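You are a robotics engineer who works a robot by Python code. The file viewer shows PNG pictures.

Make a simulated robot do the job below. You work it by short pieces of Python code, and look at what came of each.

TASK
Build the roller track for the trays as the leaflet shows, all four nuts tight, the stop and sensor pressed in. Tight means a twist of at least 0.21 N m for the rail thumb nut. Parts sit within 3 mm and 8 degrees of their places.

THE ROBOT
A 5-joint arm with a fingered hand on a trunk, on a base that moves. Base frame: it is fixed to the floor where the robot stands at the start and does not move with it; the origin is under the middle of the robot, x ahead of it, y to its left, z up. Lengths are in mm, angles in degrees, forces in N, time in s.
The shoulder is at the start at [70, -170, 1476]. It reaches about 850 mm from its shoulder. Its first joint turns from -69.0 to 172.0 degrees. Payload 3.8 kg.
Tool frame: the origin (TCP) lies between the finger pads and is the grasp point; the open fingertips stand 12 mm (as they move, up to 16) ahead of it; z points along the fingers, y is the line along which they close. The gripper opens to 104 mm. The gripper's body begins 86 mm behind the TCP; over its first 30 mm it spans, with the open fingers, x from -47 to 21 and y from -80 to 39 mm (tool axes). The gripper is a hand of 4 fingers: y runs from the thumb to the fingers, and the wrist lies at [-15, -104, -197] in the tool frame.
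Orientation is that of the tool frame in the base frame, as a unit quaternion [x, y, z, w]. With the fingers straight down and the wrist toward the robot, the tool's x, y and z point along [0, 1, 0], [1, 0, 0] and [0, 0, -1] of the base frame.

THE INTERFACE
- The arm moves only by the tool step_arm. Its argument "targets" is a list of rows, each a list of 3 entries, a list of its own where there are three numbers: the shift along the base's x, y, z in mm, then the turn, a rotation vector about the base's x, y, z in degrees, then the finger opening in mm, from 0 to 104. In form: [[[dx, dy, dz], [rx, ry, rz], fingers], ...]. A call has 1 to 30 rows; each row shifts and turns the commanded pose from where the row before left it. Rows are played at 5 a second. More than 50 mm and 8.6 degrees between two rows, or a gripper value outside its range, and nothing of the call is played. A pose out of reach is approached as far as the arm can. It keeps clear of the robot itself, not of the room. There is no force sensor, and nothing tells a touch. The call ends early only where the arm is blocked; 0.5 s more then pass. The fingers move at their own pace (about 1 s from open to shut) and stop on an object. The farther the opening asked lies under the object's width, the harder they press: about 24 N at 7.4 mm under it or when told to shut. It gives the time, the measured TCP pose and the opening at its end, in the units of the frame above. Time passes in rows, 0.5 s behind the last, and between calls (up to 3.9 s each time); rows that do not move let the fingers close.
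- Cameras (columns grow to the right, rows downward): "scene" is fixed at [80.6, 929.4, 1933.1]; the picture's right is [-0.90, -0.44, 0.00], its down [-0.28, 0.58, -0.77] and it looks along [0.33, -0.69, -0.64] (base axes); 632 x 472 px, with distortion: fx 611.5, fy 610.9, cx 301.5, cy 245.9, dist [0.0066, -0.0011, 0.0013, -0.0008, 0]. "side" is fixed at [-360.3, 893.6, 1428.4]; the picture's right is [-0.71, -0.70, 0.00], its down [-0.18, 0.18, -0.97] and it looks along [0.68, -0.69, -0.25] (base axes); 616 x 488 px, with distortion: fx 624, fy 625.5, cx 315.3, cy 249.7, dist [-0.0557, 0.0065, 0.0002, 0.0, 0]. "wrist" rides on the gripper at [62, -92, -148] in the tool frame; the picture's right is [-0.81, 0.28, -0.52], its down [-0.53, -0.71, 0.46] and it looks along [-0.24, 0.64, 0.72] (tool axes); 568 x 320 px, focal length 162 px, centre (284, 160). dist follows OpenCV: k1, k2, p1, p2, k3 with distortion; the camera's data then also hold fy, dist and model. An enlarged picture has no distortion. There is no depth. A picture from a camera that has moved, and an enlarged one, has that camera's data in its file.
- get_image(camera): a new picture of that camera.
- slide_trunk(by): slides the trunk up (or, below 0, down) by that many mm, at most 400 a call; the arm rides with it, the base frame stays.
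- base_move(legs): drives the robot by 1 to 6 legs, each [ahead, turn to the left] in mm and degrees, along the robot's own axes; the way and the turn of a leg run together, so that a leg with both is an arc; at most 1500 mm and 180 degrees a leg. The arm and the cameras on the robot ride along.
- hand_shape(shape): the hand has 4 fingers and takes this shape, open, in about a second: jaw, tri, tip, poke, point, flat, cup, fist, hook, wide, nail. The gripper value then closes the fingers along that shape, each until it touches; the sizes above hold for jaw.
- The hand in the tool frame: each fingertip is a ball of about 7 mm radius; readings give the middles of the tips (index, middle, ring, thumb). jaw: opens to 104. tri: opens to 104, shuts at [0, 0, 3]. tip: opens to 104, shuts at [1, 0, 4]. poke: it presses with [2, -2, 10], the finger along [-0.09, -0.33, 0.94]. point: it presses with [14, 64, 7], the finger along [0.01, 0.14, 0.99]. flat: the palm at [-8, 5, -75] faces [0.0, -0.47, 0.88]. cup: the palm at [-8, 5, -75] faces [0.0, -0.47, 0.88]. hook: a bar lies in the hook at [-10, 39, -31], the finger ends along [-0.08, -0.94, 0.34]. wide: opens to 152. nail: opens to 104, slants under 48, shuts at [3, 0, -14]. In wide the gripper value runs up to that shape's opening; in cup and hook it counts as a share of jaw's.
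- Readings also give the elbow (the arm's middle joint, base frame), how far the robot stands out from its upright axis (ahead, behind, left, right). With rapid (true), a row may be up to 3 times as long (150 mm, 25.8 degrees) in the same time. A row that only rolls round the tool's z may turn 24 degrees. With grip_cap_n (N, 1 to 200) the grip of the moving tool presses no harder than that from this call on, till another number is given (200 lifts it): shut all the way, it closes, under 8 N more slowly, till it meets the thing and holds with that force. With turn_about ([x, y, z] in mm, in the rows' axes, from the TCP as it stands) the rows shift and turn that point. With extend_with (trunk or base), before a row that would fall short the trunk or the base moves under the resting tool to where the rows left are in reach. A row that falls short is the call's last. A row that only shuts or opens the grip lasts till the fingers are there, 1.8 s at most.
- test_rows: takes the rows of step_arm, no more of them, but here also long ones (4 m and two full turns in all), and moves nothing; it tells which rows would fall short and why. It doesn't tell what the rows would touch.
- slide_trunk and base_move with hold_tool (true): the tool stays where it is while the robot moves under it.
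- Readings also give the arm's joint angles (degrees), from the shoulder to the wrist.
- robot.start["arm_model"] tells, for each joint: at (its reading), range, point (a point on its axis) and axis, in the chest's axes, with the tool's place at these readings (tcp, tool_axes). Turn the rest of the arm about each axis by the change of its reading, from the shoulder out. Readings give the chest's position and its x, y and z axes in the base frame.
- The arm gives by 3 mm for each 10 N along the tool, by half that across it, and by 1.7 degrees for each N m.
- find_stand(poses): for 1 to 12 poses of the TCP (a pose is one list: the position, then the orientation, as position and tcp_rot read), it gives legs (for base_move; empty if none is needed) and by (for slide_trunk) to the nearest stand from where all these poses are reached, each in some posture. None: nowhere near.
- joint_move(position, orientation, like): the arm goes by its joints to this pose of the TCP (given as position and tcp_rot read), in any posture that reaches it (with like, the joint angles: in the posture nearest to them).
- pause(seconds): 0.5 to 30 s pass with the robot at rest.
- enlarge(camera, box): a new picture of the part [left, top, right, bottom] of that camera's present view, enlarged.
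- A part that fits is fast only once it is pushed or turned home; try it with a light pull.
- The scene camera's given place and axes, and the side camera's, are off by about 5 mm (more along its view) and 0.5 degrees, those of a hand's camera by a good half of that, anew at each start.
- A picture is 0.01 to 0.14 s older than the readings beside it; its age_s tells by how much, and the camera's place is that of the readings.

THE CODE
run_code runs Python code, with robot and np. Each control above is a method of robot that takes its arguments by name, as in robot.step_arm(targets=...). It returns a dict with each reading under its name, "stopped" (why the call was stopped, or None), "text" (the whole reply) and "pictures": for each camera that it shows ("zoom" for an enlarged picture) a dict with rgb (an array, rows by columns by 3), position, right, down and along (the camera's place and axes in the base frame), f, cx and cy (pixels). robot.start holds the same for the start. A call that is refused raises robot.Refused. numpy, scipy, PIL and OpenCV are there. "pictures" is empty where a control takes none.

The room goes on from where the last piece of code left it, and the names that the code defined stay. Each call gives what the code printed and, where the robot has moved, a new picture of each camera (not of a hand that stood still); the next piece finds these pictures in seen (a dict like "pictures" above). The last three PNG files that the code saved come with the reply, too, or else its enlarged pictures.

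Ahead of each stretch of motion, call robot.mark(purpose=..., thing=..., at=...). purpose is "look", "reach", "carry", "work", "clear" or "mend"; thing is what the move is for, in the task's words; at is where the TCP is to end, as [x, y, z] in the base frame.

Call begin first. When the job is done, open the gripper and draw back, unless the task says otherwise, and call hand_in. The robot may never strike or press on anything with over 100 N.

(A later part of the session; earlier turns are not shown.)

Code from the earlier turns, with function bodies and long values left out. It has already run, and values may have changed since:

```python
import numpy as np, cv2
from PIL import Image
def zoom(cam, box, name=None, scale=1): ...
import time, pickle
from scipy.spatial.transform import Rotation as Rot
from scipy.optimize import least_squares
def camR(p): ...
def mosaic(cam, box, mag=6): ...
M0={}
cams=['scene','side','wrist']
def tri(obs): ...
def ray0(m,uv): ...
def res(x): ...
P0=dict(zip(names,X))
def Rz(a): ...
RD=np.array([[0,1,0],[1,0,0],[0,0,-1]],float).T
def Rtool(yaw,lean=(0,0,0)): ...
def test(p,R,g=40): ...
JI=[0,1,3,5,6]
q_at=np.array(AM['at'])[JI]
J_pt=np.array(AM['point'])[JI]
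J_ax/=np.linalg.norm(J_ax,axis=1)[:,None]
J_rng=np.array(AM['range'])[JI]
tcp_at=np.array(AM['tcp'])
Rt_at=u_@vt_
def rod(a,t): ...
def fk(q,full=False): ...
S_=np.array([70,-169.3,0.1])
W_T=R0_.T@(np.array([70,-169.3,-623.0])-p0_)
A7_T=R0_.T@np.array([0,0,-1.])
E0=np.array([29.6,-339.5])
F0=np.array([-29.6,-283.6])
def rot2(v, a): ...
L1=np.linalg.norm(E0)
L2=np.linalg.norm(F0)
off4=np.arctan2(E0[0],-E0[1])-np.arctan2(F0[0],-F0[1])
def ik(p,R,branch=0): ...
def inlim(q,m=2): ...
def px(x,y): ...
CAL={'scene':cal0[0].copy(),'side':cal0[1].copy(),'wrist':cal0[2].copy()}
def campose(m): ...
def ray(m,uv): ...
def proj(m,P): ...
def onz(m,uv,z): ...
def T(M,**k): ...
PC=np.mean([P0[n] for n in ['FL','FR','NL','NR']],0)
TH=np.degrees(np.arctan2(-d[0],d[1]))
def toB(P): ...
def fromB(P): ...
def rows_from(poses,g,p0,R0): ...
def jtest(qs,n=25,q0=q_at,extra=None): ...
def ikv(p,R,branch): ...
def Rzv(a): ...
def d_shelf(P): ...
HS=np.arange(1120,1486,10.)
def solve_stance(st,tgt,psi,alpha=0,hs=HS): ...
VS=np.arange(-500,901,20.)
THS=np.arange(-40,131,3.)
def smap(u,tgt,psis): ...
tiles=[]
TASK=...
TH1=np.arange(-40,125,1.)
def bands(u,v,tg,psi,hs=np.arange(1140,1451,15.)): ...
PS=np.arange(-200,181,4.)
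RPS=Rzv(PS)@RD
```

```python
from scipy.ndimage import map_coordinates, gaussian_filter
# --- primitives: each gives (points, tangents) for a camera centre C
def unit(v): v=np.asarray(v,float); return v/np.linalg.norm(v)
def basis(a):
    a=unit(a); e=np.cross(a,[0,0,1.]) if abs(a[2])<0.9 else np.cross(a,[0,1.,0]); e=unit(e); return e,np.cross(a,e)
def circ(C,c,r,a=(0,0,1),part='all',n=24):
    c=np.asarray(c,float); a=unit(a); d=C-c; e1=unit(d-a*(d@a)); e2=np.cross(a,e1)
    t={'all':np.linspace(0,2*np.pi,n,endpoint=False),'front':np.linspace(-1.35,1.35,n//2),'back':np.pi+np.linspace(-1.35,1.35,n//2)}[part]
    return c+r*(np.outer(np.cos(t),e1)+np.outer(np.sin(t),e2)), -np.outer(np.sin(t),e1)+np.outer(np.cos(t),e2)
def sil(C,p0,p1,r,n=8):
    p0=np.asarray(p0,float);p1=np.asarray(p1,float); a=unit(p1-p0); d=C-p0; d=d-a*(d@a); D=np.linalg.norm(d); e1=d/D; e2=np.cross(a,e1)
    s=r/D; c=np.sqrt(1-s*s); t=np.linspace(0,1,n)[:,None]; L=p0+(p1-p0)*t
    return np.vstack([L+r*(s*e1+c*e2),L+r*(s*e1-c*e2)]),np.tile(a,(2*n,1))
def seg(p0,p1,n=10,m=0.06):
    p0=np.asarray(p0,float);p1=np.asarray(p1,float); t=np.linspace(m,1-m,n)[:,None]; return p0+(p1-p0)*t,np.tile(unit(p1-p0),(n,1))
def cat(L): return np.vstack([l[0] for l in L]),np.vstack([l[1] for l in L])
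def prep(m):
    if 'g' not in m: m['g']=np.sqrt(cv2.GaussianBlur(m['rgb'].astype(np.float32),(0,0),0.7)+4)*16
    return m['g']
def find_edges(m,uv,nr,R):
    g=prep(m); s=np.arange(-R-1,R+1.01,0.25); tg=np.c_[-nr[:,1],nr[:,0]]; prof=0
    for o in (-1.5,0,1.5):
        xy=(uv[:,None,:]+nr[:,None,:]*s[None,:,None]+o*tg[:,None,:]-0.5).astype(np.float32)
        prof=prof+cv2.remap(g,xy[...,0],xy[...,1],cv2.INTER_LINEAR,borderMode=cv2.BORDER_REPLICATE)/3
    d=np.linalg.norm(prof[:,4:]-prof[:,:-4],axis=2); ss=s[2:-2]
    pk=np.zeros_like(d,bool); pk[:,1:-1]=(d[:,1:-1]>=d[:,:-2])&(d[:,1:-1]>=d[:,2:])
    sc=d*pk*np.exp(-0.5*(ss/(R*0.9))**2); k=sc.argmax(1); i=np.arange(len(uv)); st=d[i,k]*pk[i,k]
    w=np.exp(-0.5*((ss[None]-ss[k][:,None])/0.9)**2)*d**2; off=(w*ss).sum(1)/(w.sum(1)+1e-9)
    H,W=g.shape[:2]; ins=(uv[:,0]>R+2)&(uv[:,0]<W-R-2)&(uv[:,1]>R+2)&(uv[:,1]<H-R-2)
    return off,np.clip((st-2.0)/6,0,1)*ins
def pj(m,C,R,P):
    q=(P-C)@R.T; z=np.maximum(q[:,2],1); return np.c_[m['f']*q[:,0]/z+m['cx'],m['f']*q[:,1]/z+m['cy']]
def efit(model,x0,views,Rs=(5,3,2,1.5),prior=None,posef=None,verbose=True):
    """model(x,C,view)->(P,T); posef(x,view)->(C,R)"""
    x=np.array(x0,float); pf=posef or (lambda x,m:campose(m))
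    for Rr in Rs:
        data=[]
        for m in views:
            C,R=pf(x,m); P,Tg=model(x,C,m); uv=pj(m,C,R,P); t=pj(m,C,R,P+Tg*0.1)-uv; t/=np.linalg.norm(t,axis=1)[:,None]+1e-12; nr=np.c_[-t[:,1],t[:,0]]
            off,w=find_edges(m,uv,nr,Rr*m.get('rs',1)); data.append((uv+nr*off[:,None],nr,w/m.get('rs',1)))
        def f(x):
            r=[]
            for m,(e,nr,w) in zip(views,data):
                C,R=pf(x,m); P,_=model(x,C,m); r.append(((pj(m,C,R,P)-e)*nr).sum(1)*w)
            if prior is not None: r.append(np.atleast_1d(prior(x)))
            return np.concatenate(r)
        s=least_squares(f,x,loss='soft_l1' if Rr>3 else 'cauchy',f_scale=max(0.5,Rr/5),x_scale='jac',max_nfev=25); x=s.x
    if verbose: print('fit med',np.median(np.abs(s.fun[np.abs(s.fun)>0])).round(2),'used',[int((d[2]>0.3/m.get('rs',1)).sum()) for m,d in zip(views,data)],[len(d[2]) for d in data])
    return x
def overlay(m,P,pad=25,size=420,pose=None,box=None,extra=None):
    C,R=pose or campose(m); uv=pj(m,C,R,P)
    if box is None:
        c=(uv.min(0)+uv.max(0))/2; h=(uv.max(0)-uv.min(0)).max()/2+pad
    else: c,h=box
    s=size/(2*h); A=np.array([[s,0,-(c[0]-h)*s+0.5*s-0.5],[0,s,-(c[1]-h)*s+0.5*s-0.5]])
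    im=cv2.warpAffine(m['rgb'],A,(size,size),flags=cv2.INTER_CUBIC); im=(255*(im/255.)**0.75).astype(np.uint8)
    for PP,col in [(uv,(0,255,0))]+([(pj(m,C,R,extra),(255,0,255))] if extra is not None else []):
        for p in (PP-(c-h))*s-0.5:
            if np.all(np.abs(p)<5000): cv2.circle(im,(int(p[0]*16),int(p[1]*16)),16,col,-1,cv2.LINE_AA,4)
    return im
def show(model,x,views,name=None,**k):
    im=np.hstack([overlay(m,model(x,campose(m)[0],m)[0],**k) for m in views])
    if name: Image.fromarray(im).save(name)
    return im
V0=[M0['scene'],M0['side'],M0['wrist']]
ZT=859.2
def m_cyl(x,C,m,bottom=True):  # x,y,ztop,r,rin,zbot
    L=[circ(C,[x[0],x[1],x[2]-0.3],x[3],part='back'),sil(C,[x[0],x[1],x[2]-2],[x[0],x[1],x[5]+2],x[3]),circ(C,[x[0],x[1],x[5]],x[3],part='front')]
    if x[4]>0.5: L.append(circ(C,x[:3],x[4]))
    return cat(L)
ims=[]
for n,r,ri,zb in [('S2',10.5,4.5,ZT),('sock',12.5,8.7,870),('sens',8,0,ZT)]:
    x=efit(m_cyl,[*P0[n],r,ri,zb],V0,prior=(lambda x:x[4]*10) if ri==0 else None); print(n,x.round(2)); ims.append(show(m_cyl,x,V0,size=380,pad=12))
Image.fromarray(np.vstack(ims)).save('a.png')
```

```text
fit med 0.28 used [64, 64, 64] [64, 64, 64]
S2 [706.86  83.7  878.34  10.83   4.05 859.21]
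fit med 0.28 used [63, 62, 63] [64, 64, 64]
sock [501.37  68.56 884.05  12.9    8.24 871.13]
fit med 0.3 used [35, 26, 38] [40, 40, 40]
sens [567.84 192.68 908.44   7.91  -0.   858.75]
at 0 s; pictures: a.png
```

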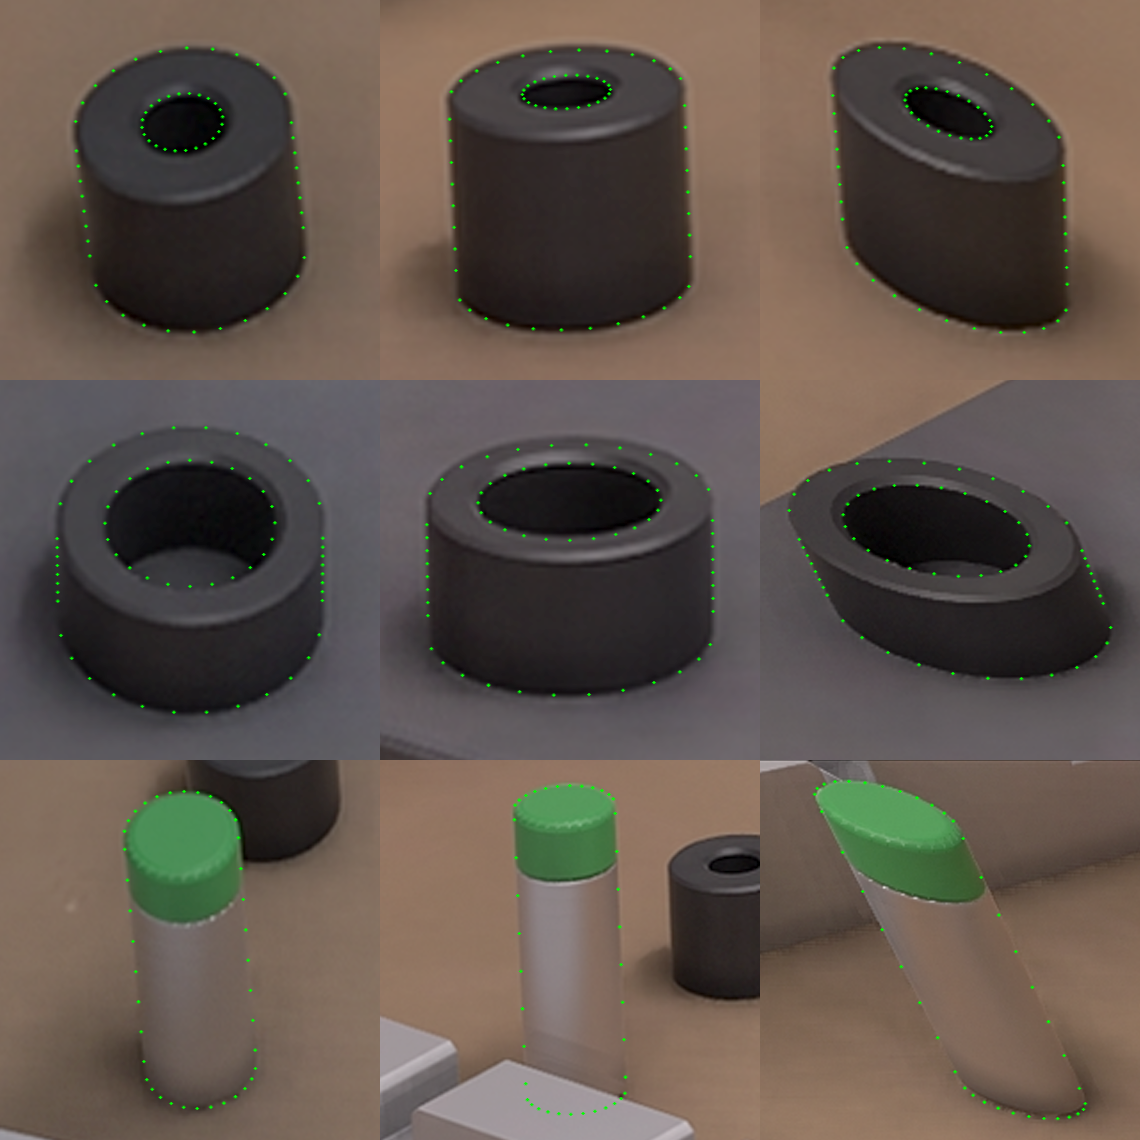

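```python
def box(C,c,R,h,n=(10,10,4),which='all',skipbottom=False):
    c=np.asarray(c,float); h=np.asarray(h,float); d=R.T@(C-c); L=[]
    for ax in range(3):
        a,b=[(1,2),(0,2),(0,1)][ax]
        for sa in (-1,1):
            for sb in (-1,1):
                va=sa*d[a]>h[a]; vb=sb*d[b]>h[b]
                p=np.zeros(3); p[a]=sa*h[a]; p[b]=sb*h[b]; e=np.zeros(3); e[ax]=h[ax]
                L.append((va,vb,ax,sb,c+R@(p-e),c+R@(p+e)))
    return L
def boxe(C,c,R,h,n=(10,10,4),Cv=None,cv=None,Rv=None,bottom=True):
    L=box(C,c,R,h); V=L if cv is None else box(C if Cv is None else Cv,cv,Rv,h)
    return cat([seg(l[4],l[5],n[l[2]],m=0.12 if n[l[2]]<6 else 0.04) for l,v in zip(L,V) if (v[0] or v[1]) and (bottom or l[2]==2 or l[3]>0)])
Z=np.array([0,0,1.])
def ang(d): return np.degrees(np.arctan2(d[1],d[0]))
G=dict(pl=[PC[0],PC[1],TH], zt=[ZT], pdim=[82,200,12], stud=[62,165.3,84.8,4], sock=[175.2,12.9,8.25,26], slot=[-181,28.3,10.8,25],
  sp=[10.9,20], nut=[14.5,15.8,4.2], bar=[182.5,9.5,14,4.5], rail=[182.5,9.5,28,4.5], stopd=[24,6.5,75], sensd=[8,50],
  stop=[*fromB([235,226.5,0])[:2],TH+60], sens=list(P0['sens'][:2]))
for n in ['S1','S2','S3','S4','N1','N2','N3','N4']: G[n]=list(P0[n][:2])
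for n,a,b in [('YA','YAL','YAR'),('YB','YBL','YBR'),('R1','R1F','R1N'),('R2','R2F','R2N')]: G[n]=[*((P0[a]+P0[b])/2)[:2],ang(P0[a]-P0[b])]
for c in cams: G[c]=list(CAL[c])
def pack(G): return np.concatenate([np.array(v,float) for v in G.values()])
def unpack(x,G):
    o={};i=0
    for k,v in G.items(): o[k]=x[i:i+len(v)]; i+=len(v)
    return o
def static_items(g,C,m,g0=None):
    g0=g0 or g; C0=m['position']; zt=g['zt'][0]; I={}
    def B(fn,n):
        c,R,h=fn(g); cv,Rv,_=fn(g0); return boxe(C,c,R,h,n,Cv=C0,cv=cv,Rv=Rv)
    Rp=Rz(g['pl'][2]); o=np.array([*g['pl'][:2],zt])
    I['plate']=B(lambda g:(np.array([*g['pl'][:2],g['zt'][0]+g['pdim'][2]/2]),Rz(g['pl'][2]),np.array(g['pdim'])*[1,1,.5]),(12,20,1))
    for nme,su,sv in [('FL',1,1),('NL',-1,1),('FR',1,-1),('NR',-1,-1)]:
        b=o+Rp@[su*g['stud'][0],sv*g['stud'][1],0]
        I[nme]=cat([sil(C,b+Z*16,b+Z*(g['stud'][2]-3),g['stud'][3],12),circ(C,b+Z*(g['stud'][2]-0.6),g['stud'][3]-0.6,part='back',n=10),circ(C,b+Z*g['pdim'][2],g['stud'][3],part='front',n=10)])
    b=o+Rp@[0,g['sock'][0],0]
    I['sock']=cat([circ(C,b+Z*(g['sock'][3]-0.5),g['sock'][1]-0.2,part='back'),sil(C,b+Z*14,b+Z*23,g['sock'][1],4),circ(C,b+Z*g['pdim'][2],g['sock'][1],part='front')])
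    I['slot']=B(lambda g:(np.array([*g['pl'][:2],g['zt'][0]])+Rz(g['pl'][2])@[0,g['slot'][0],(g['slot'][3]+12)/2],Rz(g['pl'][2]),[g['slot'][1],g['slot'][2],(g['slot'][3]-12)/2]),(8,4,3))
    for nme in ['S1','S2','S3','S4']:
        b=np.array([*g[nme],zt]); I[nme]=cat([circ(C,b+Z*(g['sp'][1]-0.5),g['sp'][0]-0.2,part='back'),sil(C,b+Z*2,b+Z*17,g['sp'][0],5),circ(C,b+Z*0.3,g['sp'][0]-0.1,part='front')])
    for nme in ['N1','N2','N3','N4']:
        b=np.array([*g[nme],zt]); I[nme]=cat([circ(C,b+Z*(g['nut'][1]-0.6),g['nut'][0]-0.5,part='back'),sil(C,b+Z*5,b+Z*14,g['nut'][0],5),circ(C,b+Z*(g['nut'][1]-0.3),g['nut'][2],n=12)])
    for nme,k in [('YA','bar'),('YB','bar'),('R1','rail'),('R2','rail')]:
        b=np.array([*g[nme][:2],zt]); R=Rz(g[nme][2])
        I[nme]=cat([B(lambda g:(np.array([*g[nme][:2],g['zt'][0]+g[k][2]/2]),Rz(g[nme][2]),np.array(g[k][:3])*[1,1,.5]),(20,4,3))]+[circ(C,b+R@[s*g['stud'][1],0,g[k][2]-0.3],g[k][3],n=12) for s in (-1,1)])
    I['stop']=B(lambda g:(np.array([*g['stop'][:2],g['zt'][0]+g['stopd'][2]/2]),Rz(g['stop'][2]),np.array(g['stopd'])*[1,1,.5]),(8,3,10))
    b=np.array([*g['sens'],zt]); I['sens']=cat([circ(C,b+Z*(g['sensd'][1]-0.6),g['sensd'][0]-0.2,part='back'),sil(C,b+Z*15,b+Z*47,g['sensd'][0],10)])
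    return I
G0=unpack(pack(G),G)
def m_static(x,C,m): return cat(list(static_items(unpack(x,G),C,m,G0).values()))
def pf_static(x,m):
    c=unpack(x,G)[m['cam']]; return m['position']+c[:3], Rot.from_rotvec(np.radians(c[3:])).as_matrix()@camR(m)
def pr_static(x):
    g=unpack(x,G); return np.r_[g['scene']/[5,5,5,.4,.4,.4],g['side']/[5,5,5,.4,.4,.4],g['wrist']/[2,2,2,.2,.2,.2],(g['stud'][1]-165)/0.02]*0.5
t=time.time(); xs=efit(m_static,pack(G),V0,Rs=(4,3,2,1.5),prior=pr_static,posef=pf_static); print(time.time()-t)
GS=unpack(xs,G)
for k,v in GS.items(): print(k,v.round(2))
```

```text
fit med 0.22 used [1044, 1058, 803] [1099, 1099, 1072]
146.762371301651
pl [ 530.87 -104.35    9.91]
zt [859.46]
pdim [ 81.57 199.29  11.21]
stud [ 62.   165.    85.41   3.9 ]
sock [ 1.74940e+02  1.27700e+01 -4.09503e+08  2.61200e+01]
slot [-179.96   28.37   11.39   25.68]
sp [10.81 20.07]
nut [13.83 16.02  4.53]
bar [181.89   9.95  13.39   4.  ]
rail [181.78   9.94  27.46   4.12]
stopd [24.6   6.98 74.38]
sensd [ 7.92 49.88]
stop [723.71 158.18  72.13]
sens [567.05 191.57]
S1 [582.18 145.89]
S2 [705.75  82.79]
S3 [746.36 -86.42]
S4 [ 514.03 -356.  ]
N1 [500.36 179.34]
N2 [784.09 192.87]
N3 [731.09 -19.94]
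N4 [ 755.34 -276.04]
YA [ 660.6  -136.59  100.57]
YB [ 829.04 -116.17  104.29]
R1 [613.05 249.31   9.89]
R2 [568.34 338.61   5.17]
scene [-0.21 -0.01 -5.37 -0.   -0.03 -0.03]
side [ 4.88 -4.51 -0.5   0.34 -0.03 -0.16]
wrist [-0.38  0.42  0.51  0.3   0.11  0.13]
at 0 s; pictures: none, as the robot has not moved
```

```python
for c in cams: CAL[c]=GS[c].copy()
PC=np.array([*GS['pl'][:2],0]); TH=GS['pl'][2]; ZT=859.3
def m_roll(x,C,m,dims=None):  # x,y,z,yaw,pitch, r, hl, ra, hla
    r,hl,ra,hla=dims if dims is not None else x[5:9]
    c=np.asarray(x[:3]); a=Rz(x[3])@np.array([np.cos(np.radians(x[4])),0,np.sin(np.radians(x[4]))]); s=np.sign((C-c)@a)
    return cat([sil(C,c-a*(hl-4),c+a*(hl-4),r,14),circ(C,c+s*a*(hl-0.7),r-0.2,a,part='back',n=16),circ(C,c-s*a*(hl-0.7),r-0.2,a,part='front',n=16),
       sil(C,c+s*a*(hl+7),c+s*a*(hla-1),ra,5),sil(C,c-s*a*(hla-5),c-s*a*(hla-1),ra,3),circ(C,c+s*a*(hla-.3),ra-0.2,a,part='back',n=8),circ(C,c-s*a*(hla-.3),ra-0.2,a,part='front',n=8)])
ROL={}; ims=[]
for n,(u,v) in dict(rN1=(6,-314),rN2=(6,-362),rN3=(6,-410),rF1=(171,-313),rF2=(166,-361),rF3=(162,-409)).items():
    vs=V0 if n in('rN1','rF1') else V0[:2]
    x0=[*fromB([u,v,876.8]),TH+0.5,0,14,50,4,65]
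    x=efit(m_roll,x0,vs,Rs=(7,4,3,2,1.5),prior=lambda x:np.r_[x[4]*20,(x[2]-877)*(0 if n in('rN1','rF1') else 3),(x[5:9]-[14,50,4,65])*(0.1 if n in('rN1','rF1') else 3)]); ROL[n]=x; print(n,toB(x[:3]).round(1),(x[3]-TH).round(2),x[5:].round(2))
    ims.append(show(m_roll,x,V0[:2],size=340,pad=8))
Image.fromarray(np.vstack([np.hstack(ims[i:i+2]) for i in (0,2,4)])).save('a.png')
# rectified side face of rail R2
def rectify(m,o,ex,ey,W,H,s):
    X,Y=np.meshgrid((np.arange(int(W*s))+.5)/s,(np.arange(int(H*s))+.5)/s); P=o+X[...,None]*ex+Y[...,None]*ey; uv=(proj(m,P)-0.5).astype(np.float32)
    return cv2.remap(m['rgb'],uv[...,0],uv[...,1],cv2.INTER_CUBIC)
ims=[]
for nme in ('R2','R1'):
  for m in V0[:2]:
    R=Rz(GS[nme][2]); c=np.array([*GS[nme][:2],ZT]); im=rectify(m,c+R@[190,10,35],-R[:,0],-Z,380,40,4)
    for k in range(-18,19): cv2.line(im,(760+k*40,0),(760+k*40,8 if k%5 else 18),(0,255,0))
    ims.append(im)
Image.fromarray(np.vstack(ims)).save('b.png')
```

```text
fit med 0.18 used [65, 63, 59] [68, 68, 68]
rN1 [   5.1 -311.8  877.1] 0.04 [13.96 50.65  3.94 65.65]
fit med 0.22 used [65, 51] [68, 68]
rN2 [   5.  -359.6  877.1] 0.14 [14.13 50.43  3.97 65.41]
fit med 0.15 used [65, 38] [68, 68]
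rN3 [   5.1 -407.8  877. ] 0.01 [14.05 51.24  3.94 65.38]
fit med 0.24 used [65, 65, 61] [68, 68, 68]
rF1 [ 170.6 -312.1  877.2] -0.29 [13.71 50.44  4.04 65.42]
fit med 0.2 used [65, 49] [68, 68]
rF2 [ 165.1 -360.3  876.8] 0.06 [14.09 50.1   3.97 65.32]
fit med 0.2 used [66, 52] [68, 68]
rF3 [ 161.3 -408.9  876.8] -0.03 [13.9  50.26  3.93 65.46]
at 0 s; pictures: a.png, b.png
```

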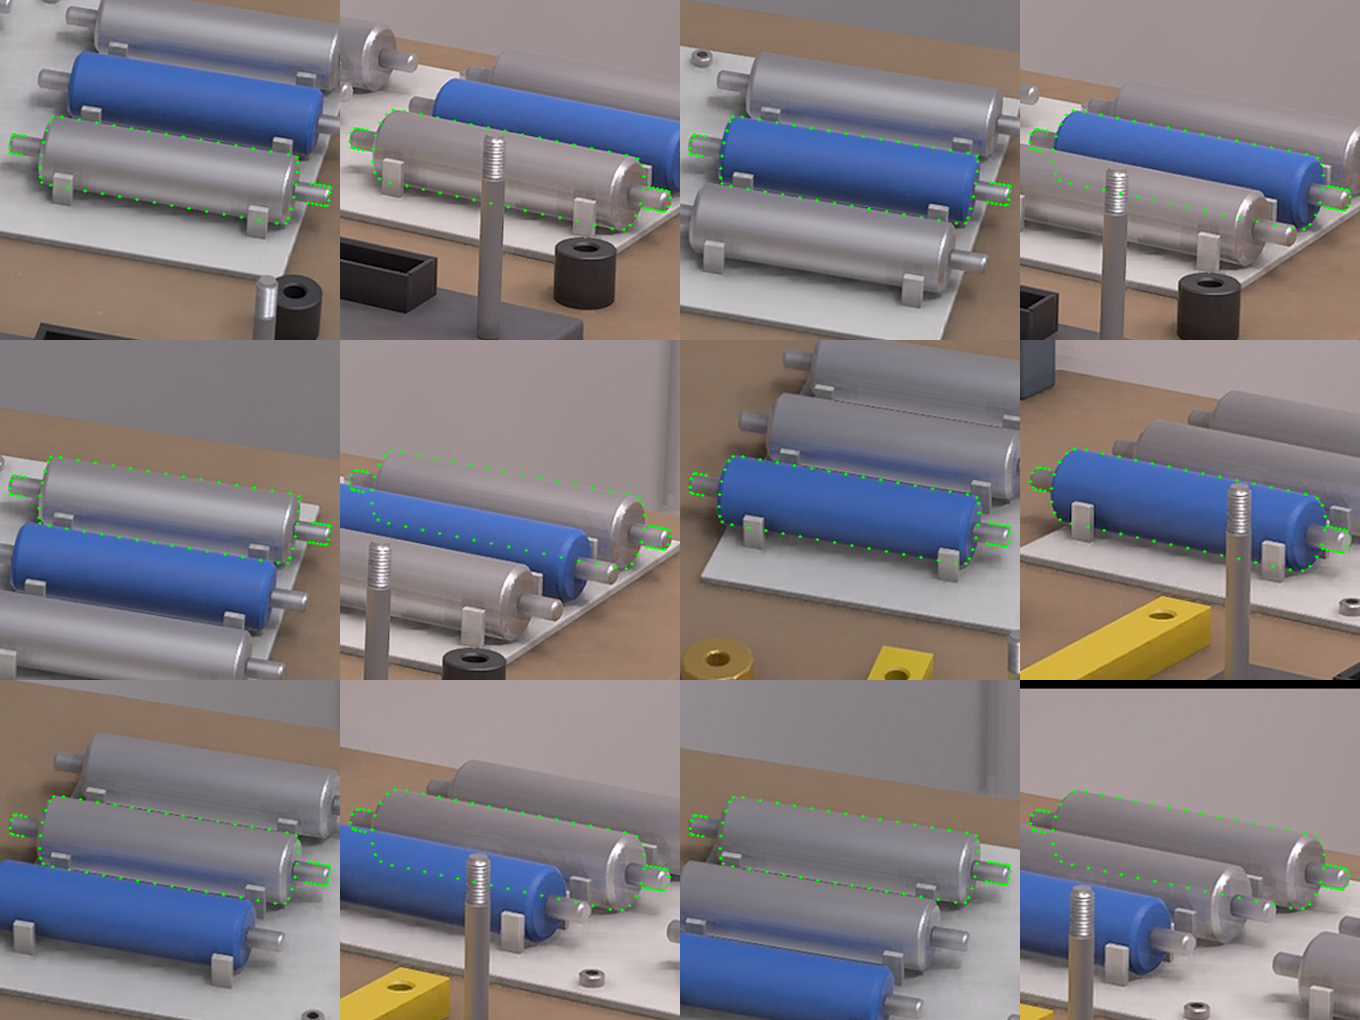

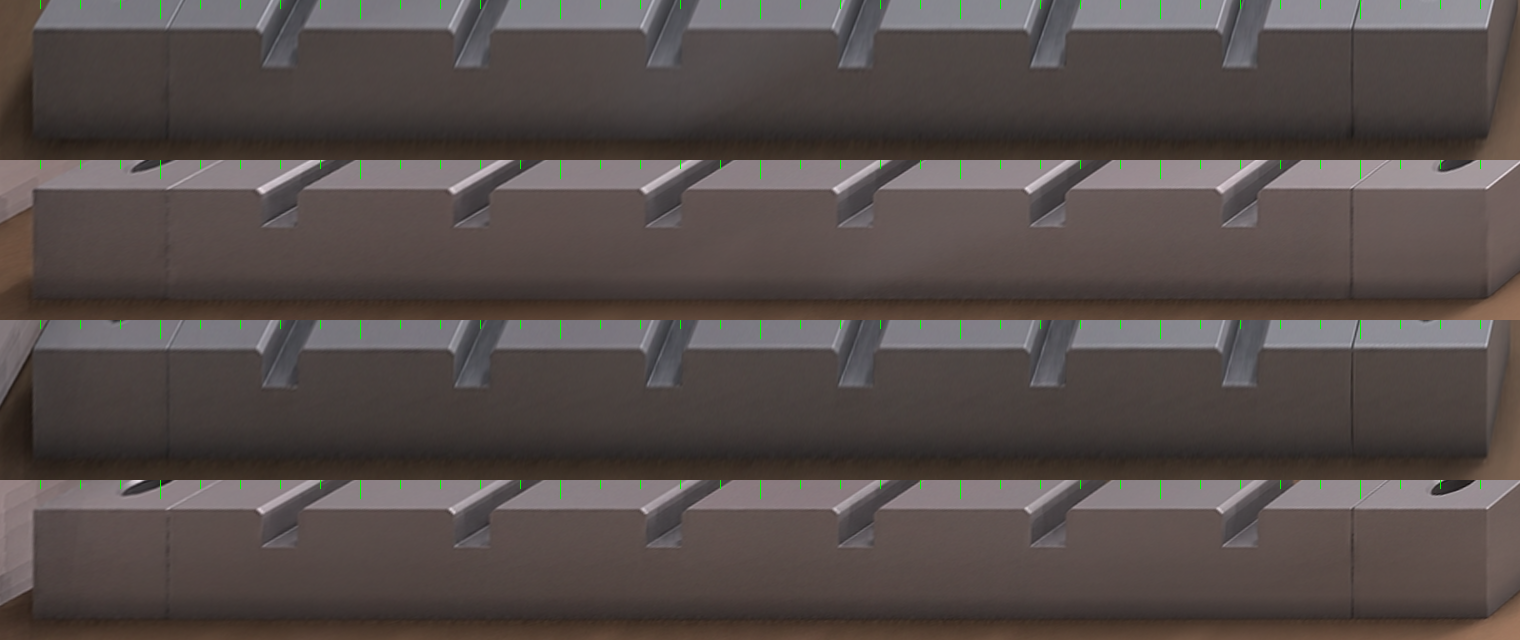

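```python
np.set_printoptions(suppress=True,linewidth=200)
TASK['stopk']=((235,226,920),(-27.8,))
def detail(u,v,keys=None):
    print('== stand',u,v)
    for n,(tg,ps) in TASK.items():
        if keys and n not in keys: continue
        for p in ps:
            for br,a,b in bands(u,v,tg,p):
                if b-a<2: continue
                t=(a+b)/2; s=solve_stance([[u,v,t]],tg,p)[0]
                print(f'{n:6s} psi{p:4.0f} th {a}..{b} h {s[0]:.0f} q {s[1:6].round()} lev {s[6]:.1f} cl {s[8]:.0f}')
detail(-506,194,['stopk','stopp','R1','R2','railF','railN'])
detail(-510,60,['stopk','stopp','R1','R2','railF','railN'])
detail(-440,-120)
```

```text
== stand -506 194
stopk  psi -28 th 45..54 h 1367 q [ 20.  36.  70. -79.  68.] lev -6.9 cl 35
stopp  psi  90 th 5..12 h 1219 q [-54. 124.  71.  64.  54.] lev -15.6 cl 130
stopp  psi -90 th 14..16 h 1404 q [   4.   37.   90. -103.  100.] lev -9.1 cl 159
R1     psi  90 th 84..86 h 1371 q [-54.  72.  59.  34.  68.] lev 51.5 cl 44
R1     psi  90 th 88..98 h 1398 q [-52.  63.  47.  41.  65.] lev 40.8 cl 47
R1     psi  90 th 52..65 h 1216 q [-50. 111.  83.  27.  86.] lev -35.9 cl 44
R1     psi  90 th 121..123 h 1299 q [ 142.  135.   36.  -99. -112.] lev 9.3 cl 64
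R2     psi  85 th 91..104 h 1414 q [-50.  63.  56.  26.  73.] lev 32.1 cl 71
R2     psi  85 th 59..73 h 1225 q [-50. 111.  89.  13.  96.] lev -35.6 cl 64
railF  psi   0 th 45..47 h 1425 q [-52.  69.  98. -35. 106.] lev 10.5 cl 193
railN  psi   0 th 28..30 h 1445 q [-37.  42. 111. -47.  63.] lev -2.4 cl 313
== stand -510 60
stopk  psi -28 th 60..68 h 1371 q [ 23.  40.  60. -80.  77.] lev -7.7 cl 35
stopp  psi  90 th 9..19 h 1245 q [-50. 124.  93.  42.  62.] lev -18.6 cl 130
R1     psi  90 th 92..94 h nan q [nan nan nan nan nan] lev nan cl nan
R1     psi  90 th 96..105 h 1368 q [-51.  68.  46.  37.  77.] lev 48.1 cl 49
R1     psi  90 th 65..77 h 1204 q [-50. 111.  77.  25.  96.] lev -34.2 cl 45
R2     psi  85 th 103..116 h 1378 q [-49.  66.  46.  28.  86.] lev 39.5 cl 77
R2     psi  85 th 72..85 h 1206 q [-52. 113.  78.  16. 107.] lev -30.4 cl 68
railF  psi   0 th 18..28 h 1375 q [  4.  16. 103. -73.  27.] lev -4.1 cl 193
railN  psi   0 th 30..45 h 1336 q [-29.  38. 135. -81.  64.] lev -11.5 cl 313
== stand -440 -120
stopk  psi -28 th 79..86 h 1382 q [ 24.  41.  53. -85.  90.] lev -8.8 cl 35
stopp  psi  90 th 19..32 h 1270 q [-48. 122. 124.   6.  70.] lev -29.2 cl 130
R1     psi  90 th 109..111 h 1341 q [-52.  77.  55.  23.  92.] lev 52.7 cl 40
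R1     psi  90 th 113..122 h 1369 q [-49.  67.  43.  29.  89.] lev 41.5 cl 45
R1     psi  90 th 80..94 h 1206 q [-52. 112.  75.  17. 110.] lev -31.1 cl 34
R2     psi  85 th 120..123 h 1326 q [-53.  76.  46.  22. 105.] lev 56.0 cl 74
R2     psi  85 th 89..100 h 1191 q [-56. 116.  68.  15. 124.] lev -23.9 cl 67
railF  psi   0 th 54..79 h 1386 q [-27.  42. 119. -84.  89.] lev -13.6 cl 193
rN1    psi  90 th 8..19 h 1225 q [-52. 123. 109.  25.  59.] lev -25.0 cl 148
rN3    psi  90 th 2..11 h 1215 q [-54. 125.  96.  41.  54.] lev -20.4 cl 150
rN3    psi -90 th 23..26 h 1414 q [ -13.   33.   99. -102.  117.] lev -11.4 cl 174
rF1    psi  90 th 25..34 h 1199 q [-53. 115.  75.  50.  65.] lev -27.0 cl 34
rF1    psi -90 th 35..38 h 1394 q [  11.   34.   71. -101.  114.] lev -8.2 cl 59
rF3    psi  90 th 22..29 h 1185 q [-55. 114.  63.  63.  60.] lev -27.3 cl 47
rF3    psi -90 th 26..31 h 1384 q [ 12.  36.  70. -97. 106.] lev -8.7 cl 63
rpL    psi  90 th 84..87 h 1425 q [-54.  70. 106. -13.  66.] lev 37.4 cl 85
rpL    psi  90 th 55..68 h 1239 q [-46. 122. 126. -17. 100.] lev -28.7 cl 70
rpR    psi  90 th 27..40 h 1258 q [-49. 119. 127.  -2.  74.] lev -35.2 cl 129
YA     psi   0 th 40..70 h 1383 q [-16.  36. 104. -71.  71.] lev -9.6 cl 157
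YA     psi   0 th 84..87 h 1434 q [-56.  56.  95. -52. 130.] lev -5.2 cl 124
YB     psi   4 th 29..39 h 1361 q [ 31.  17.  57. -55.  25.] lev -3.2 cl 64
at 0 s; pictures: none, as the robot has not moved
```

```python
from scipy.optimize import brentq
from scipy.interpolate import CubicSpline
from scipy.sparse import lil_matrix
def rodv(a,t):
    K=np.array([[0,-a[2],a[1]],[a[2],0,-a[0]],[-a[1],a[0],0]]); t=t[:,None,None]; return np.eye(3)+np.sin(t)*K+(1-np.cos(t))*(K@K)
def fkv(Q):
    Q=np.atleast_2d(Q); N=len(Q); R=np.tile(np.eye(3),(N,1,1)); t=np.zeros((N,3)); pts=[]
    for i in range(5):
        pts.append(R@J_pt[i]+t); Ri=rodv(J_ax[i],np.radians(Q[:,i]-q_at[i])); ti=J_pt[i]-Ri@J_pt[i]
        t=np.einsum('nij,nj->ni',R,ti)+t; R=R@Ri
    return R@tcp_at+t,R@Rt_at,pts
# ---- environment (bench frame): name -> (centre, half sizes, yaw, rounding)
def bB(P): return toB([P[0],P[1],0])[:2]
ENV={'bench':([117,0,ZT-15],[223,490,15],0,0),'shelf':([298,0,1197],[102,490,8],0,0),'leaflet':([298,168,1350],[102,210,150],0,0),'wall':([400,0,1000],[45,1500,1000],0,0),
 'postL':([338,452,1025],[13,13,166],0,0),'postR':([338,-452,1025],[13,13,166],0,0),'plate':([0,0,ZT+6],[82,200,6],0,0),'sock':([0,175,ZT+19],[0,0,7],0,13),'slot':([0,-180,ZT+19],[28.5,11.5,7],0,0)}
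STUD=dict(FL=(62,165),NL=(-62,165),FR=(62,-165),NR=(-62,-165))
for n,(u,v) in STUD.items(): ENV[n]=([u,v,ZT+48.6],[0,0,37],0,4)
for n in ['S1','S2','S3','S4']: ENV[n]=([*bB(GS[n]),ZT+10],[0,0,10],0,11)
for n in ['N1','N2','N3','N4']: ENV[n]=([*bB(GS[n]),ZT+8],[0,0,8],0,14)
for n in ['YA','YB']: ENV[n]=([*bB(GS[n]),ZT+7],[182,10,7],GS[n][2]-TH,0)
for n in ['R1','R2']: ENV[n]=([*bB(GS[n]),ZT+14],[182,10,14],GS[n][2]-TH,0)
ENV['stop']=([*bB(GS['stop']),ZT+37.5],[25,7,37.5],GS['stop'][2]-TH,0); ENV['sens']=([*bB(GS['sens']),ZT+25],[0,0,25],0,8)
for n,x in ROL.items(): ENV[n]=(list(toB(x[:3])),[51,14,14],0,0)
def sdf(P,skip=()):
    names=[k for k in ENV if k not in skip]; D=[]
    for k in names:
        c,h,yaw,r=ENV[k]; q=np.abs((P-np.array(c))@Rz(yaw))-np.array(h)
        dxy=np.sqrt(np.maximum(q[...,0],0)**2+np.maximum(q[...,1],0)**2)+np.minimum(np.maximum(q[...,0],q[...,1]),0)-r; dz=q[...,2]
        D.append(np.sqrt(np.maximum(dxy,0)**2+np.maximum(dz,0)**2)+np.minimum(np.maximum(dxy,dz),0))
    D=np.array(D); return D.min(0),D.argmin(0),names
def hand_spheres(g):
    y=g/2+7; L=[]
    for x in (6,-11,-28): L+=[[x,y,4,7.5],[x,y+3,-12,8.5],[x,y*0.8+12,-30,9.5],[x,y*0.45+18,-52,10],[x,26,-75,12]]
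    L+=[[0,-y,3,7.5],[0,-y-2,-14,8.5],[0,-y*0.85-10,-35,10.5],[0,-y*0.55-22,-58,13],[0,-35,-80,17],[-12,0,-95,30],[-12,-35,-115,35],[-15,-71,-153,42],[62,-92,-148,26],[-15,-104,-197,52]]
    return np.array(L,float)
def body(Q,ch,g,held=None):
    """sphere centres in the bench frame for joints Q with chest pose ch=(pos,R)"""
    p,R,pts=fkv(Q); H=hand_spheres(g)
    if held is not None: H=np.vstack([H,held])
    P=p[:,None]+np.einsum('nij,kj->nki',R,H[:,:3]); W=p+R@W_T; El=pts[2]
    A=np.stack([W+(El-W)*t for t in (.2,.4,.6,.8,1)]+[El+(S_-El)*t for t in (.3,.6)],1)
    P=np.concatenate([P,A],1); rr=np.r_[H[:,3],52,55,58,62,68,68,68]
    return (P@ch[1].T+ch[0]-[PC[0],PC[1],0])@Rz(TH),rr
def clearance(Q,ch,g,held=None,skip=()):
    P,rr=body(Q,ch,g,held); d,i,nm=sdf(P,skip); d=d-rr; k=np.unravel_index(d.argmin(),d.shape)
    return round(float(d[k]),1),nm[i[k]],int(k[0]),int(k[1])
def ik1(p,R,br):
    o=ikv(np.asarray(p,float),R,br); return (o[0],float(o[1])) if o[2] else (None,None)
def polish(q,p,R):
    def f(q):
        a,b=fk(q); return np.r_[a-p,np.degrees(Rot.from_matrix(b@R.T).as_rotvec())*3]
    return least_squares(f,q).x
def ik_free(pw,ch,psi0,br=0,Rfix=RD,tpt=np.zeros(3)):
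    """tool point tpt at world pw, R=Rz(psi)@Rfix, yaw (world) free, nearest psi0"""
    def pose(psi):
        R=Rz(psi)@Rfix; return ch[1].T@(pw-R@tpt-ch[0]),ch[1].T@R
    ps=psi0+np.arange(-90,91,2.); Rs=Rzv(ps)@Rfix; o=ikv((pw-Rs@tpt-ch[0])@ch[1],ch[1].T@Rs,br); r=np.where(o[2],o[1],np.nan)
    k=np.where(r[:-1]*r[1:]<=0)[0]
    if not len(k): return None,None
    k=k[np.abs(ps[k]-psi0).argmin()]; psi=brentq(lambda a:ik1(*pose(a),br)[1],ps[k],ps[k+1]); p,R=pose(psi)
    return polish(ik1(p,R,br)[0],p,R),psi
def opt_path(q0,q1,ch,g,held=None,skip=(),N=21,wt=0.3,margin=20,via=None,up0=0,up1=0,zdir=None):
    """smooth joint path, tool near straight down, clear of the room; up0/up1: leave/arrive vertically over that many mm"""
    t=np.linspace(0,1,N)[:,None]; Qi=q0+(q1-q0)*t
    if via is not None: Qi=CubicSpline(np.linspace(0,1,len(via)+2),np.array([q0,*via,q1]),bc_type='natural')(t[:,0])
    zd=np.array([0,0,1.]) if zdir is None else zdir
    ramp=np.minimum(1,np.minimum(t,1-t)*5)[1:-1]
    pe=fkv(np.array([q0,q1]))[0]
    def f(x):
        Q=np.vstack([q0,x.reshape(-1,5),q1]); p,R,_=fkv(Q); P,rr=body(Q[1:-1],ch,g,held); d=sdf(P,skip)[0]-rr
        pen=np.maximum(0,(margin*ramp+np.where(rr>40,15,0))-d); lim=np.maximum(0,J_rng[:,0]+4-Q[1:-1])+np.maximum(0,Q[1:-1]-J_rng[:,1]+4)
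        tl=np.degrees((R[1:-1]@zd)[:,:2]); dd=Q[2:]-2*Q[1:-1]+Q[:-2]; dp=p[2:]-2*p[1:-1]+p[:-2]
        ends=np.zeros((N-2,2))
        for e,up,w in ((0,up0,(t[1:-1,0]<0.5)),(1,up1,(t[1:-1,0]>0.5))):
            if up:
                dv=p[1:-1]-pe[e]; ends+=dv[:,:2]*(w*np.clip(1-dv[:,2]/up,0,1)*np.exp(-(np.linalg.norm(dv[:,:2],axis=1)/40)**2))[:,None]*3
        return np.c_[dd*6,dp*1.0,tl*wt,pen*1.5,lim*5,ends].ravel()
    x0=Qi[1:-1].ravel(); m=len(f(x0))//(N-2); Sp=lil_matrix((m*(N-2),5*(N-2)),dtype=int)
    for i in range(N-2): Sp[i*m:(i+1)*m,max(0,i-1)*5:min(N-2,i+2)*5]=1
    from scipy.optimize._numdiff import approx_derivative, group_columns
    grp=group_columns(Sp)
    s=least_squares(f,x0,jac=lambda x:approx_derivative(f,x,method='2-point',sparsity=(Sp,grp)).toarray(),max_nfev=60)
    return np.vstack([q0,s.x.reshape(-1,5),q1])
def retime(Q,vmax=42,wmax=7.5,jmax=9,v0=None,v1=None,acc=0.3):
    """resample a joint path into rows with gentle start and end"""
    s=np.r_[0,np.cumsum(np.linalg.norm(np.diff(Q,axis=0),axis=1)+1e-6)]; cs=CubicSpline(s,Q,bc_type='natural') if len(Q)>2 else (lambda x:Q[0]+np.outer(x/s[-1],Q[1]-Q[0]))
    ss=np.linspace(0,s[-1],400); QQ=cs(ss); p,R,_=fkv(QQ)
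    dp=np.linalg.norm(np.diff(p,axis=0),axis=1); dr=np.degrees(Rot.from_matrix(R[1:]@np.swapaxes(R[:-1],1,2)).magnitude()); dj=np.abs(np.diff(QQ,axis=0)).max(1)
    u=np.r_[0,np.cumsum(np.maximum.reduce([dp/vmax,dr/wmax,dj/jmax])+1e-9)]; um=(u[1:]+u[:-1])/2
    v=np.minimum(1,np.minimum(np.sqrt((v0 or .1)**2+2*acc*um),np.sqrt((v1 or .1)**2+2*acc*(u[-1]-um)))); tt=np.r_[0,np.cumsum(np.diff(u)/v)]
    n=int(np.ceil(tt[-1])); return cs(np.interp(np.linspace(0,tt[-1],n+1),tt,ss))
class St: pass
S=St(); S.q=q_at.copy(); S.g=103.5; S.log=[]
def upd(r,quiet=False):
    S.r=r; S.p=np.array(r['position']); S.R=Rot.from_quat(r['tcp_rot']).as_matrix(); A=np.array(r['chest axes']).T; u,_,vt=np.linalg.svd(A)
    S.ch=(np.array(r['chest position']),u@vt); S.qm=np.array(r['joint angles'])[JI]; S.tips=np.array(r['fingertips']); S.H=ang(S.ch[1][:,0])
    p,R=fk(S.q); S.pc=S.ch[1]@p+S.ch[0]; S.Rc=S.ch[1]@R
    S.log.append(dict(r={k:v for k,v in r.items() if k!='pictures'},q=S.q.copy()))
    if not quiet:
        print(f"t {r['clock']} stop {r['stopped']} | B {toB(S.p).round(1)} yawB {ang(S.R[:,1])-TH:.1f} | meas-cmd {(S.p-S.pc).round(1)} {np.degrees(Rot.from_matrix(S.R@S.Rc.T).as_rotvec()).round(2)} | g {r['grip_width']} | q {S.qm} dq {(S.qm-S.q).round(1)} | chest {S.ch[0]} H {S.H:.2f}")
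    return r
upd(robot.start)
def chest_at(H,h,xy=None): return (np.array([*(S.ch[0][:2] if xy is None else xy),h],float),Rz(H))
def mkrows(Q,g):
    p,R,_=fkv(Q); n=len(Q)-1; g=np.full(n,g,float) if np.ndim(g)==0 else g
    return rows_from([(S.ch[1]@a,S.ch[1]@b) for a,b in zip(p[1:],R[1:])],g,S.ch[1]@p[0],S.ch[1]@R[0])
def check(Q,g):
    rows=mkrows(Q,g); return robot.test_rows(targets=rows[:30])['text'].split('\n')[0]
def play(Q,g,quiet=False,**k):
    assert np.abs(Q[0]-S.q).max()<0.05
    rows=mkrows(Q,g); n=len(rows); m=int(np.ceil(n/30)); b=np.linspace(0,n,m+1).round().astype(int)
    for i in range(m):
        r=robot.step_arm(targets=rows[b[i]:b[i+1]],**k); S.q=Q[b[i+1]].copy(); S.g=rows[b[i+1]-1][2]; upd(r,quiet)
        if r['stopped'] or 'short' in r['text']: print(r['text']); raise RuntimeError('stopped')
    return r
def grip(g,**k):
    r=robot.step_arm(targets=[[[0,0,0],[0,0,0],float(g)]],**k); S.g=g; upd(r); print('tips',S.tips.tolist()); return r
def trunk(by):
    r=robot.slide_trunk(by=float(by)); upd(r)
    if r['stopped']: print(r['text']); raise RuntimeError('stopped')
def base(legs):
    r=robot.base_move(legs=[[float(a),float(b)] for a,b in legs]); upd(r)
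    if r['stopped']: print(r['text']); raise RuntimeError('stopped')
def mark(purpose,thing,at): robot.mark(purpose=purpose,thing=thing,at=[round(float(a),1) for a in at])
ch=chest_at(60,1380)
for nme,P in [('sens',[*GS['sens'],898]),('sens+55',[*GS['sens'],953]),('sock',fromB([0,175,912])),('sock+40',fromB([0,175,952]))]:
    q,psi=ik_free(np.array(P),ch,20); print(nme,q.round(1),psi-TH,clearance(q,ch,36,skip=('sens',)))
print(solve_stance([[*toB(S.ch[0])[:2],t] for t in (47,48,49,50,51,52)],(*bB(GS['stop']),922),-27.8).round(1))
qh,psi=ik_free(np.array([*GS['sens'],953]),ch,20)
t=time.time(); Qp=opt_path(S.q,qh,chest_at(60,1476.8),60); print(time.time()-t); Q=retime(Qp); print(len(Q),clearance(Q,chest_at(60,1476.8),60)); p,R,_=fkv(Q); print(np.c_[Q,p,np.degrees(np.arccos(-R[:,2,2]))].round()[::2]); print(check(Q,60))
```

```text
t 0.0 stop None | B [-194.1 -196.  1092.4] yawB -9.9 | meas-cmd [ 1.2 -0.8 -1.9] [-0.09  0.08  0.  ] | g 103.5 | q [-53.  104.9 129.4 -39.4 104.9] dq [ 0.  0. -0.  0. -0.] | chest [  -0.6    0.4 1476.8] H 0.00
sens [ -2.8  30.3 101.4 -75.8  56.9] 1.005575348824042 (14.4, 'S1', 0, 10)
sens+55 [  0.7  32.2 108.8 -90.4  62.4] -7.0594576160094045 (63.1, 'S1', 0, 10)
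sock [-27.9  42.9 122.4 -84.6  87.4] -13.134288087056444 (17.2, 'FL', 0, 2)
sock+40 [-56.6  87.6 127.9 -56.6 114.1] 18.061572205255864 (19.5, 'FL', 0, 10)
[[1313.6   24.2   36.2   77.2  -87.8   63.6   -5.3   26.7   33. ]
 [1339.5   22.2   36.2   74.3  -83.8   65.5   -6.    29.7   33. ]
 [1361.5   20.7   36.3   71.5  -80.3   67.2   -6.8   34.4   33. ]
 [1380.9   19.5   36.5   68.7  -77.1   68.7   -7.3   37.7   33. ]
 [1398.2   18.5   36.6   66.   -74.2   70.    -7.8   39.4   33. ]
 [1413.9   17.7   36.7   63.2  -71.3   71.3   -8.2   39.1   33. ]]
1.117887020111084
13 (89.4, 'shelf', 12, 20)
[[ -53.  105.  129.  -39.  105.  373. -330. -382.    0.]
 [ -52.   98.  130.  -43.  102.  365. -344. -389.    2.]
 [ -48.   81.  129.  -51.   94.  350. -372. -405.    5.]
 [ -39.   63.  127.  -61.   86.  346. -396. -423.    7.]
 [ -23.   46.  121.  -74.   75.  375. -408. -437.    7.]
 [  -7.   36.  113.  -86.   66.  426. -402. -433.    3.]
 [   1.   32.  109.  -90.   62.  449. -396. -427.    0.]]
every row is in reach
at 0 s; pictures: scene, wrist, side
```

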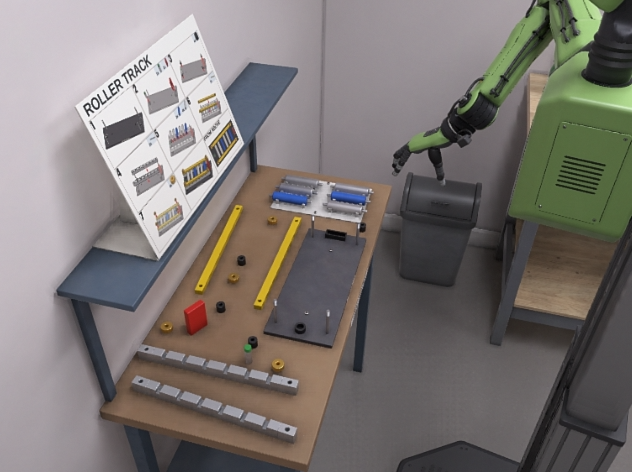

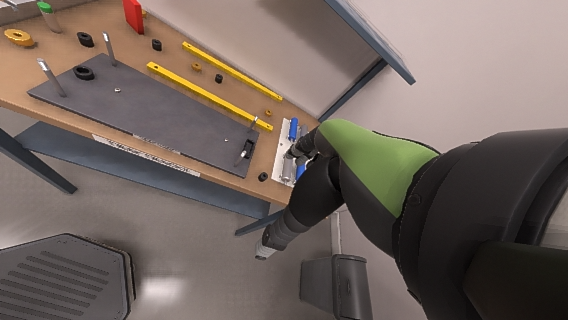

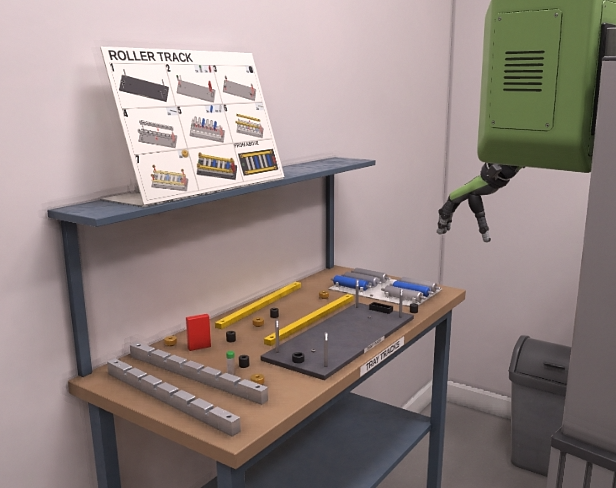

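```python
for H,h in [(60,1410),(60,1440),(58,1420),(45,1380),(45,1420)]:
    ch=chest_at(H,h); s=f'{H} {h}: '
    for nme,P in [('sens',[*GS['sens'],898]),('+55',[*GS['sens'],953]),('sock',fromB([0,175,912])),('+25',fromB([0,175,937])),('+60',fromB([0,175,972]))]:
        q,psi=ik_free(np.array(P),ch,10); s+=f'{nme} '+(f'{q.round()} {psi-TH:.0f} ' if q is not None else 'none ')
    print(s)
```

```text
60 1410: sens [ -4.  29.  96. -68.  53.] 5 +55 [ -2.  31. 105. -82.  60.] -3 sock [-33.  44. 117. -67.  78.] 3 +25 [-29.  43. 122. -81.  86.] -10 +60 [-54.  81. 126. -52. 104.] 22 
60 1440: sens [ -4.  27.  91. -60.  50.] 9 +55 [ -3.  30. 101. -74.  56.] 2 sock [-33.  42. 111. -55.  69.] 12 +25 [-33.  44. 116. -64.  76.] 5 +60 [-28.  43. 122. -85.  87.] -13 
58 1420: sens [ -2.  26.  94. -65.  47.] 8 +55 [ -1.  29. 103. -78.  53.] 2 sock [-30.  41. 115. -63.  70.] 6 +25 [-29.  42. 120. -74.  77.] -2 +60 [-23.  41. 125. -91.  85.] -17 
45 1380: sens [  9.  13.  95. -69.  21.] 16 +55 [ 11.  14. 103. -80.  23.] 14 sock [-14.  25. 119. -75.  43.] 5 +25 [-12.  26. 123. -81.  46.] 2 +60 [-10.  27. 128. -91.  48.] -2 
45 1420: sens [  8.  12.  87. -61.  20.] 17 +55 [  9.  13.  97. -72.  22.] 15 sock [-15.  23. 112. -65.  39.] 8 +25 [-14.  24. 116. -71.  42.] 6 +60 [-13.  26. 122. -80.  45.] 2
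at 0 s; pictures: none, as the robot has not moved
```

```python
Ps=np.array([*GS['sens'],953.])
mark('reach','sensor',Ps)
r=robot.hand_shape(shape='tri'); upd(r); print(S.tips.tolist()); S.g=r['grip_width']
base([[0,60]])
print(S.r['text'])
qh,psi=ik_free(Ps,S.ch,20); print(qh.round(1),psi-TH)
Q=retime(opt_path(S.q,qh,S.ch,60,up1=40)); print(len(Q),clearance(Q,S.ch,60)); c=check(Q,60); print(c)
if c.startswith('every') and clearance(Q,S.ch,60)[0]>15:
    play(Q,np.linspace(100,40,len(Q)-1)); print(S.tips.tolist())
```

```text
t 0.9 stop None | B [-194.1 -196.  1092.4] yawB -9.9 | meas-cmd [ 1.2 -0.8 -1.9] [-0.09  0.08  0.  ] | g 102.0 | q [-53.  104.9 129.4 -39.5 104.9] dq [ 0.   0.  -0.  -0.1 -0. ] | chest [  -0.6    0.4 1476.8] H 0.00
[[7.0, 57.5, 3.4], [-9.3, 58.7, 4.0], [-25.0, -7.1, -50.2], [0.5, -58.2, 1.4]]
t 3.9 stop None | B [ -13.8  278.5 1093. ] yawB 51.1 | meas-cmd [-0.1  0.7 -0.1] [ 0.17  0.08 -0.1 ] | g 102.0 | q [-53.  105.  129.5 -39.5 105. ] dq [ 0.   0.1  0.1 -0.1  0.1] | chest [   0.1    0.1 1475.7] H 61.14
clock: 3.9
position: [469.3, 167.6, 1093.0]
tcp_rot: [0.25, 0.968, 0.001, -0.001]
grip_width: 102.0
shape: tri
fingertips: [[7.0, 57.5, 3.4], [-9.3, 58.7, 4.0], [-24.5, -7.9, -54.6], [0.1, -59.8, 1.8]]
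joint angles: [-53.0, 105.0, 0.0, 129.5, 0.0, -39.5, 105.0]
elbow: [514.5, -102.2, 1505.9]
trunk travel left (down, up): [-929.0, 11.0]
robot x, y, heading: [-1.0, -2.2, 61.1]
stands out: [449.0, 272.0, 309.0, 574.0]
chest position: [0.1, 0.1, 1475.7]
chest axes: [[0.4827, 0.8758, -0.0005], [-0.8758, 0.4827, -0.0001], [0.0002, 0.0004, 1.0]]
[ -4.9  29.6  94.9 -65.8  54.9] 5.376109913111751
13 (41.9, 'sens', 12, 0)
every row is in reach
t 6.7 stop None | B [ 86.7 285.2 953.8] yawB 5.5 | meas-cmd [0.1 0.2 0.7] [-0.02  0.01  0.08] | g 36.8 | q [ -4.8  29.5  94.9 -66.   54.8] dq [ 0.1 -0.1 -0.  -0.2 -0.1] | chest [   0.1   -0.4 1475.7] H 61.14
[[9.2, 25.3, 4.3], [-9.7, 24.7, 2.3], [-25.3, -6.0, -56.0], [0.7, -25.0, 3.2]]
at 7 s; pictures: scene, wrist, side
```

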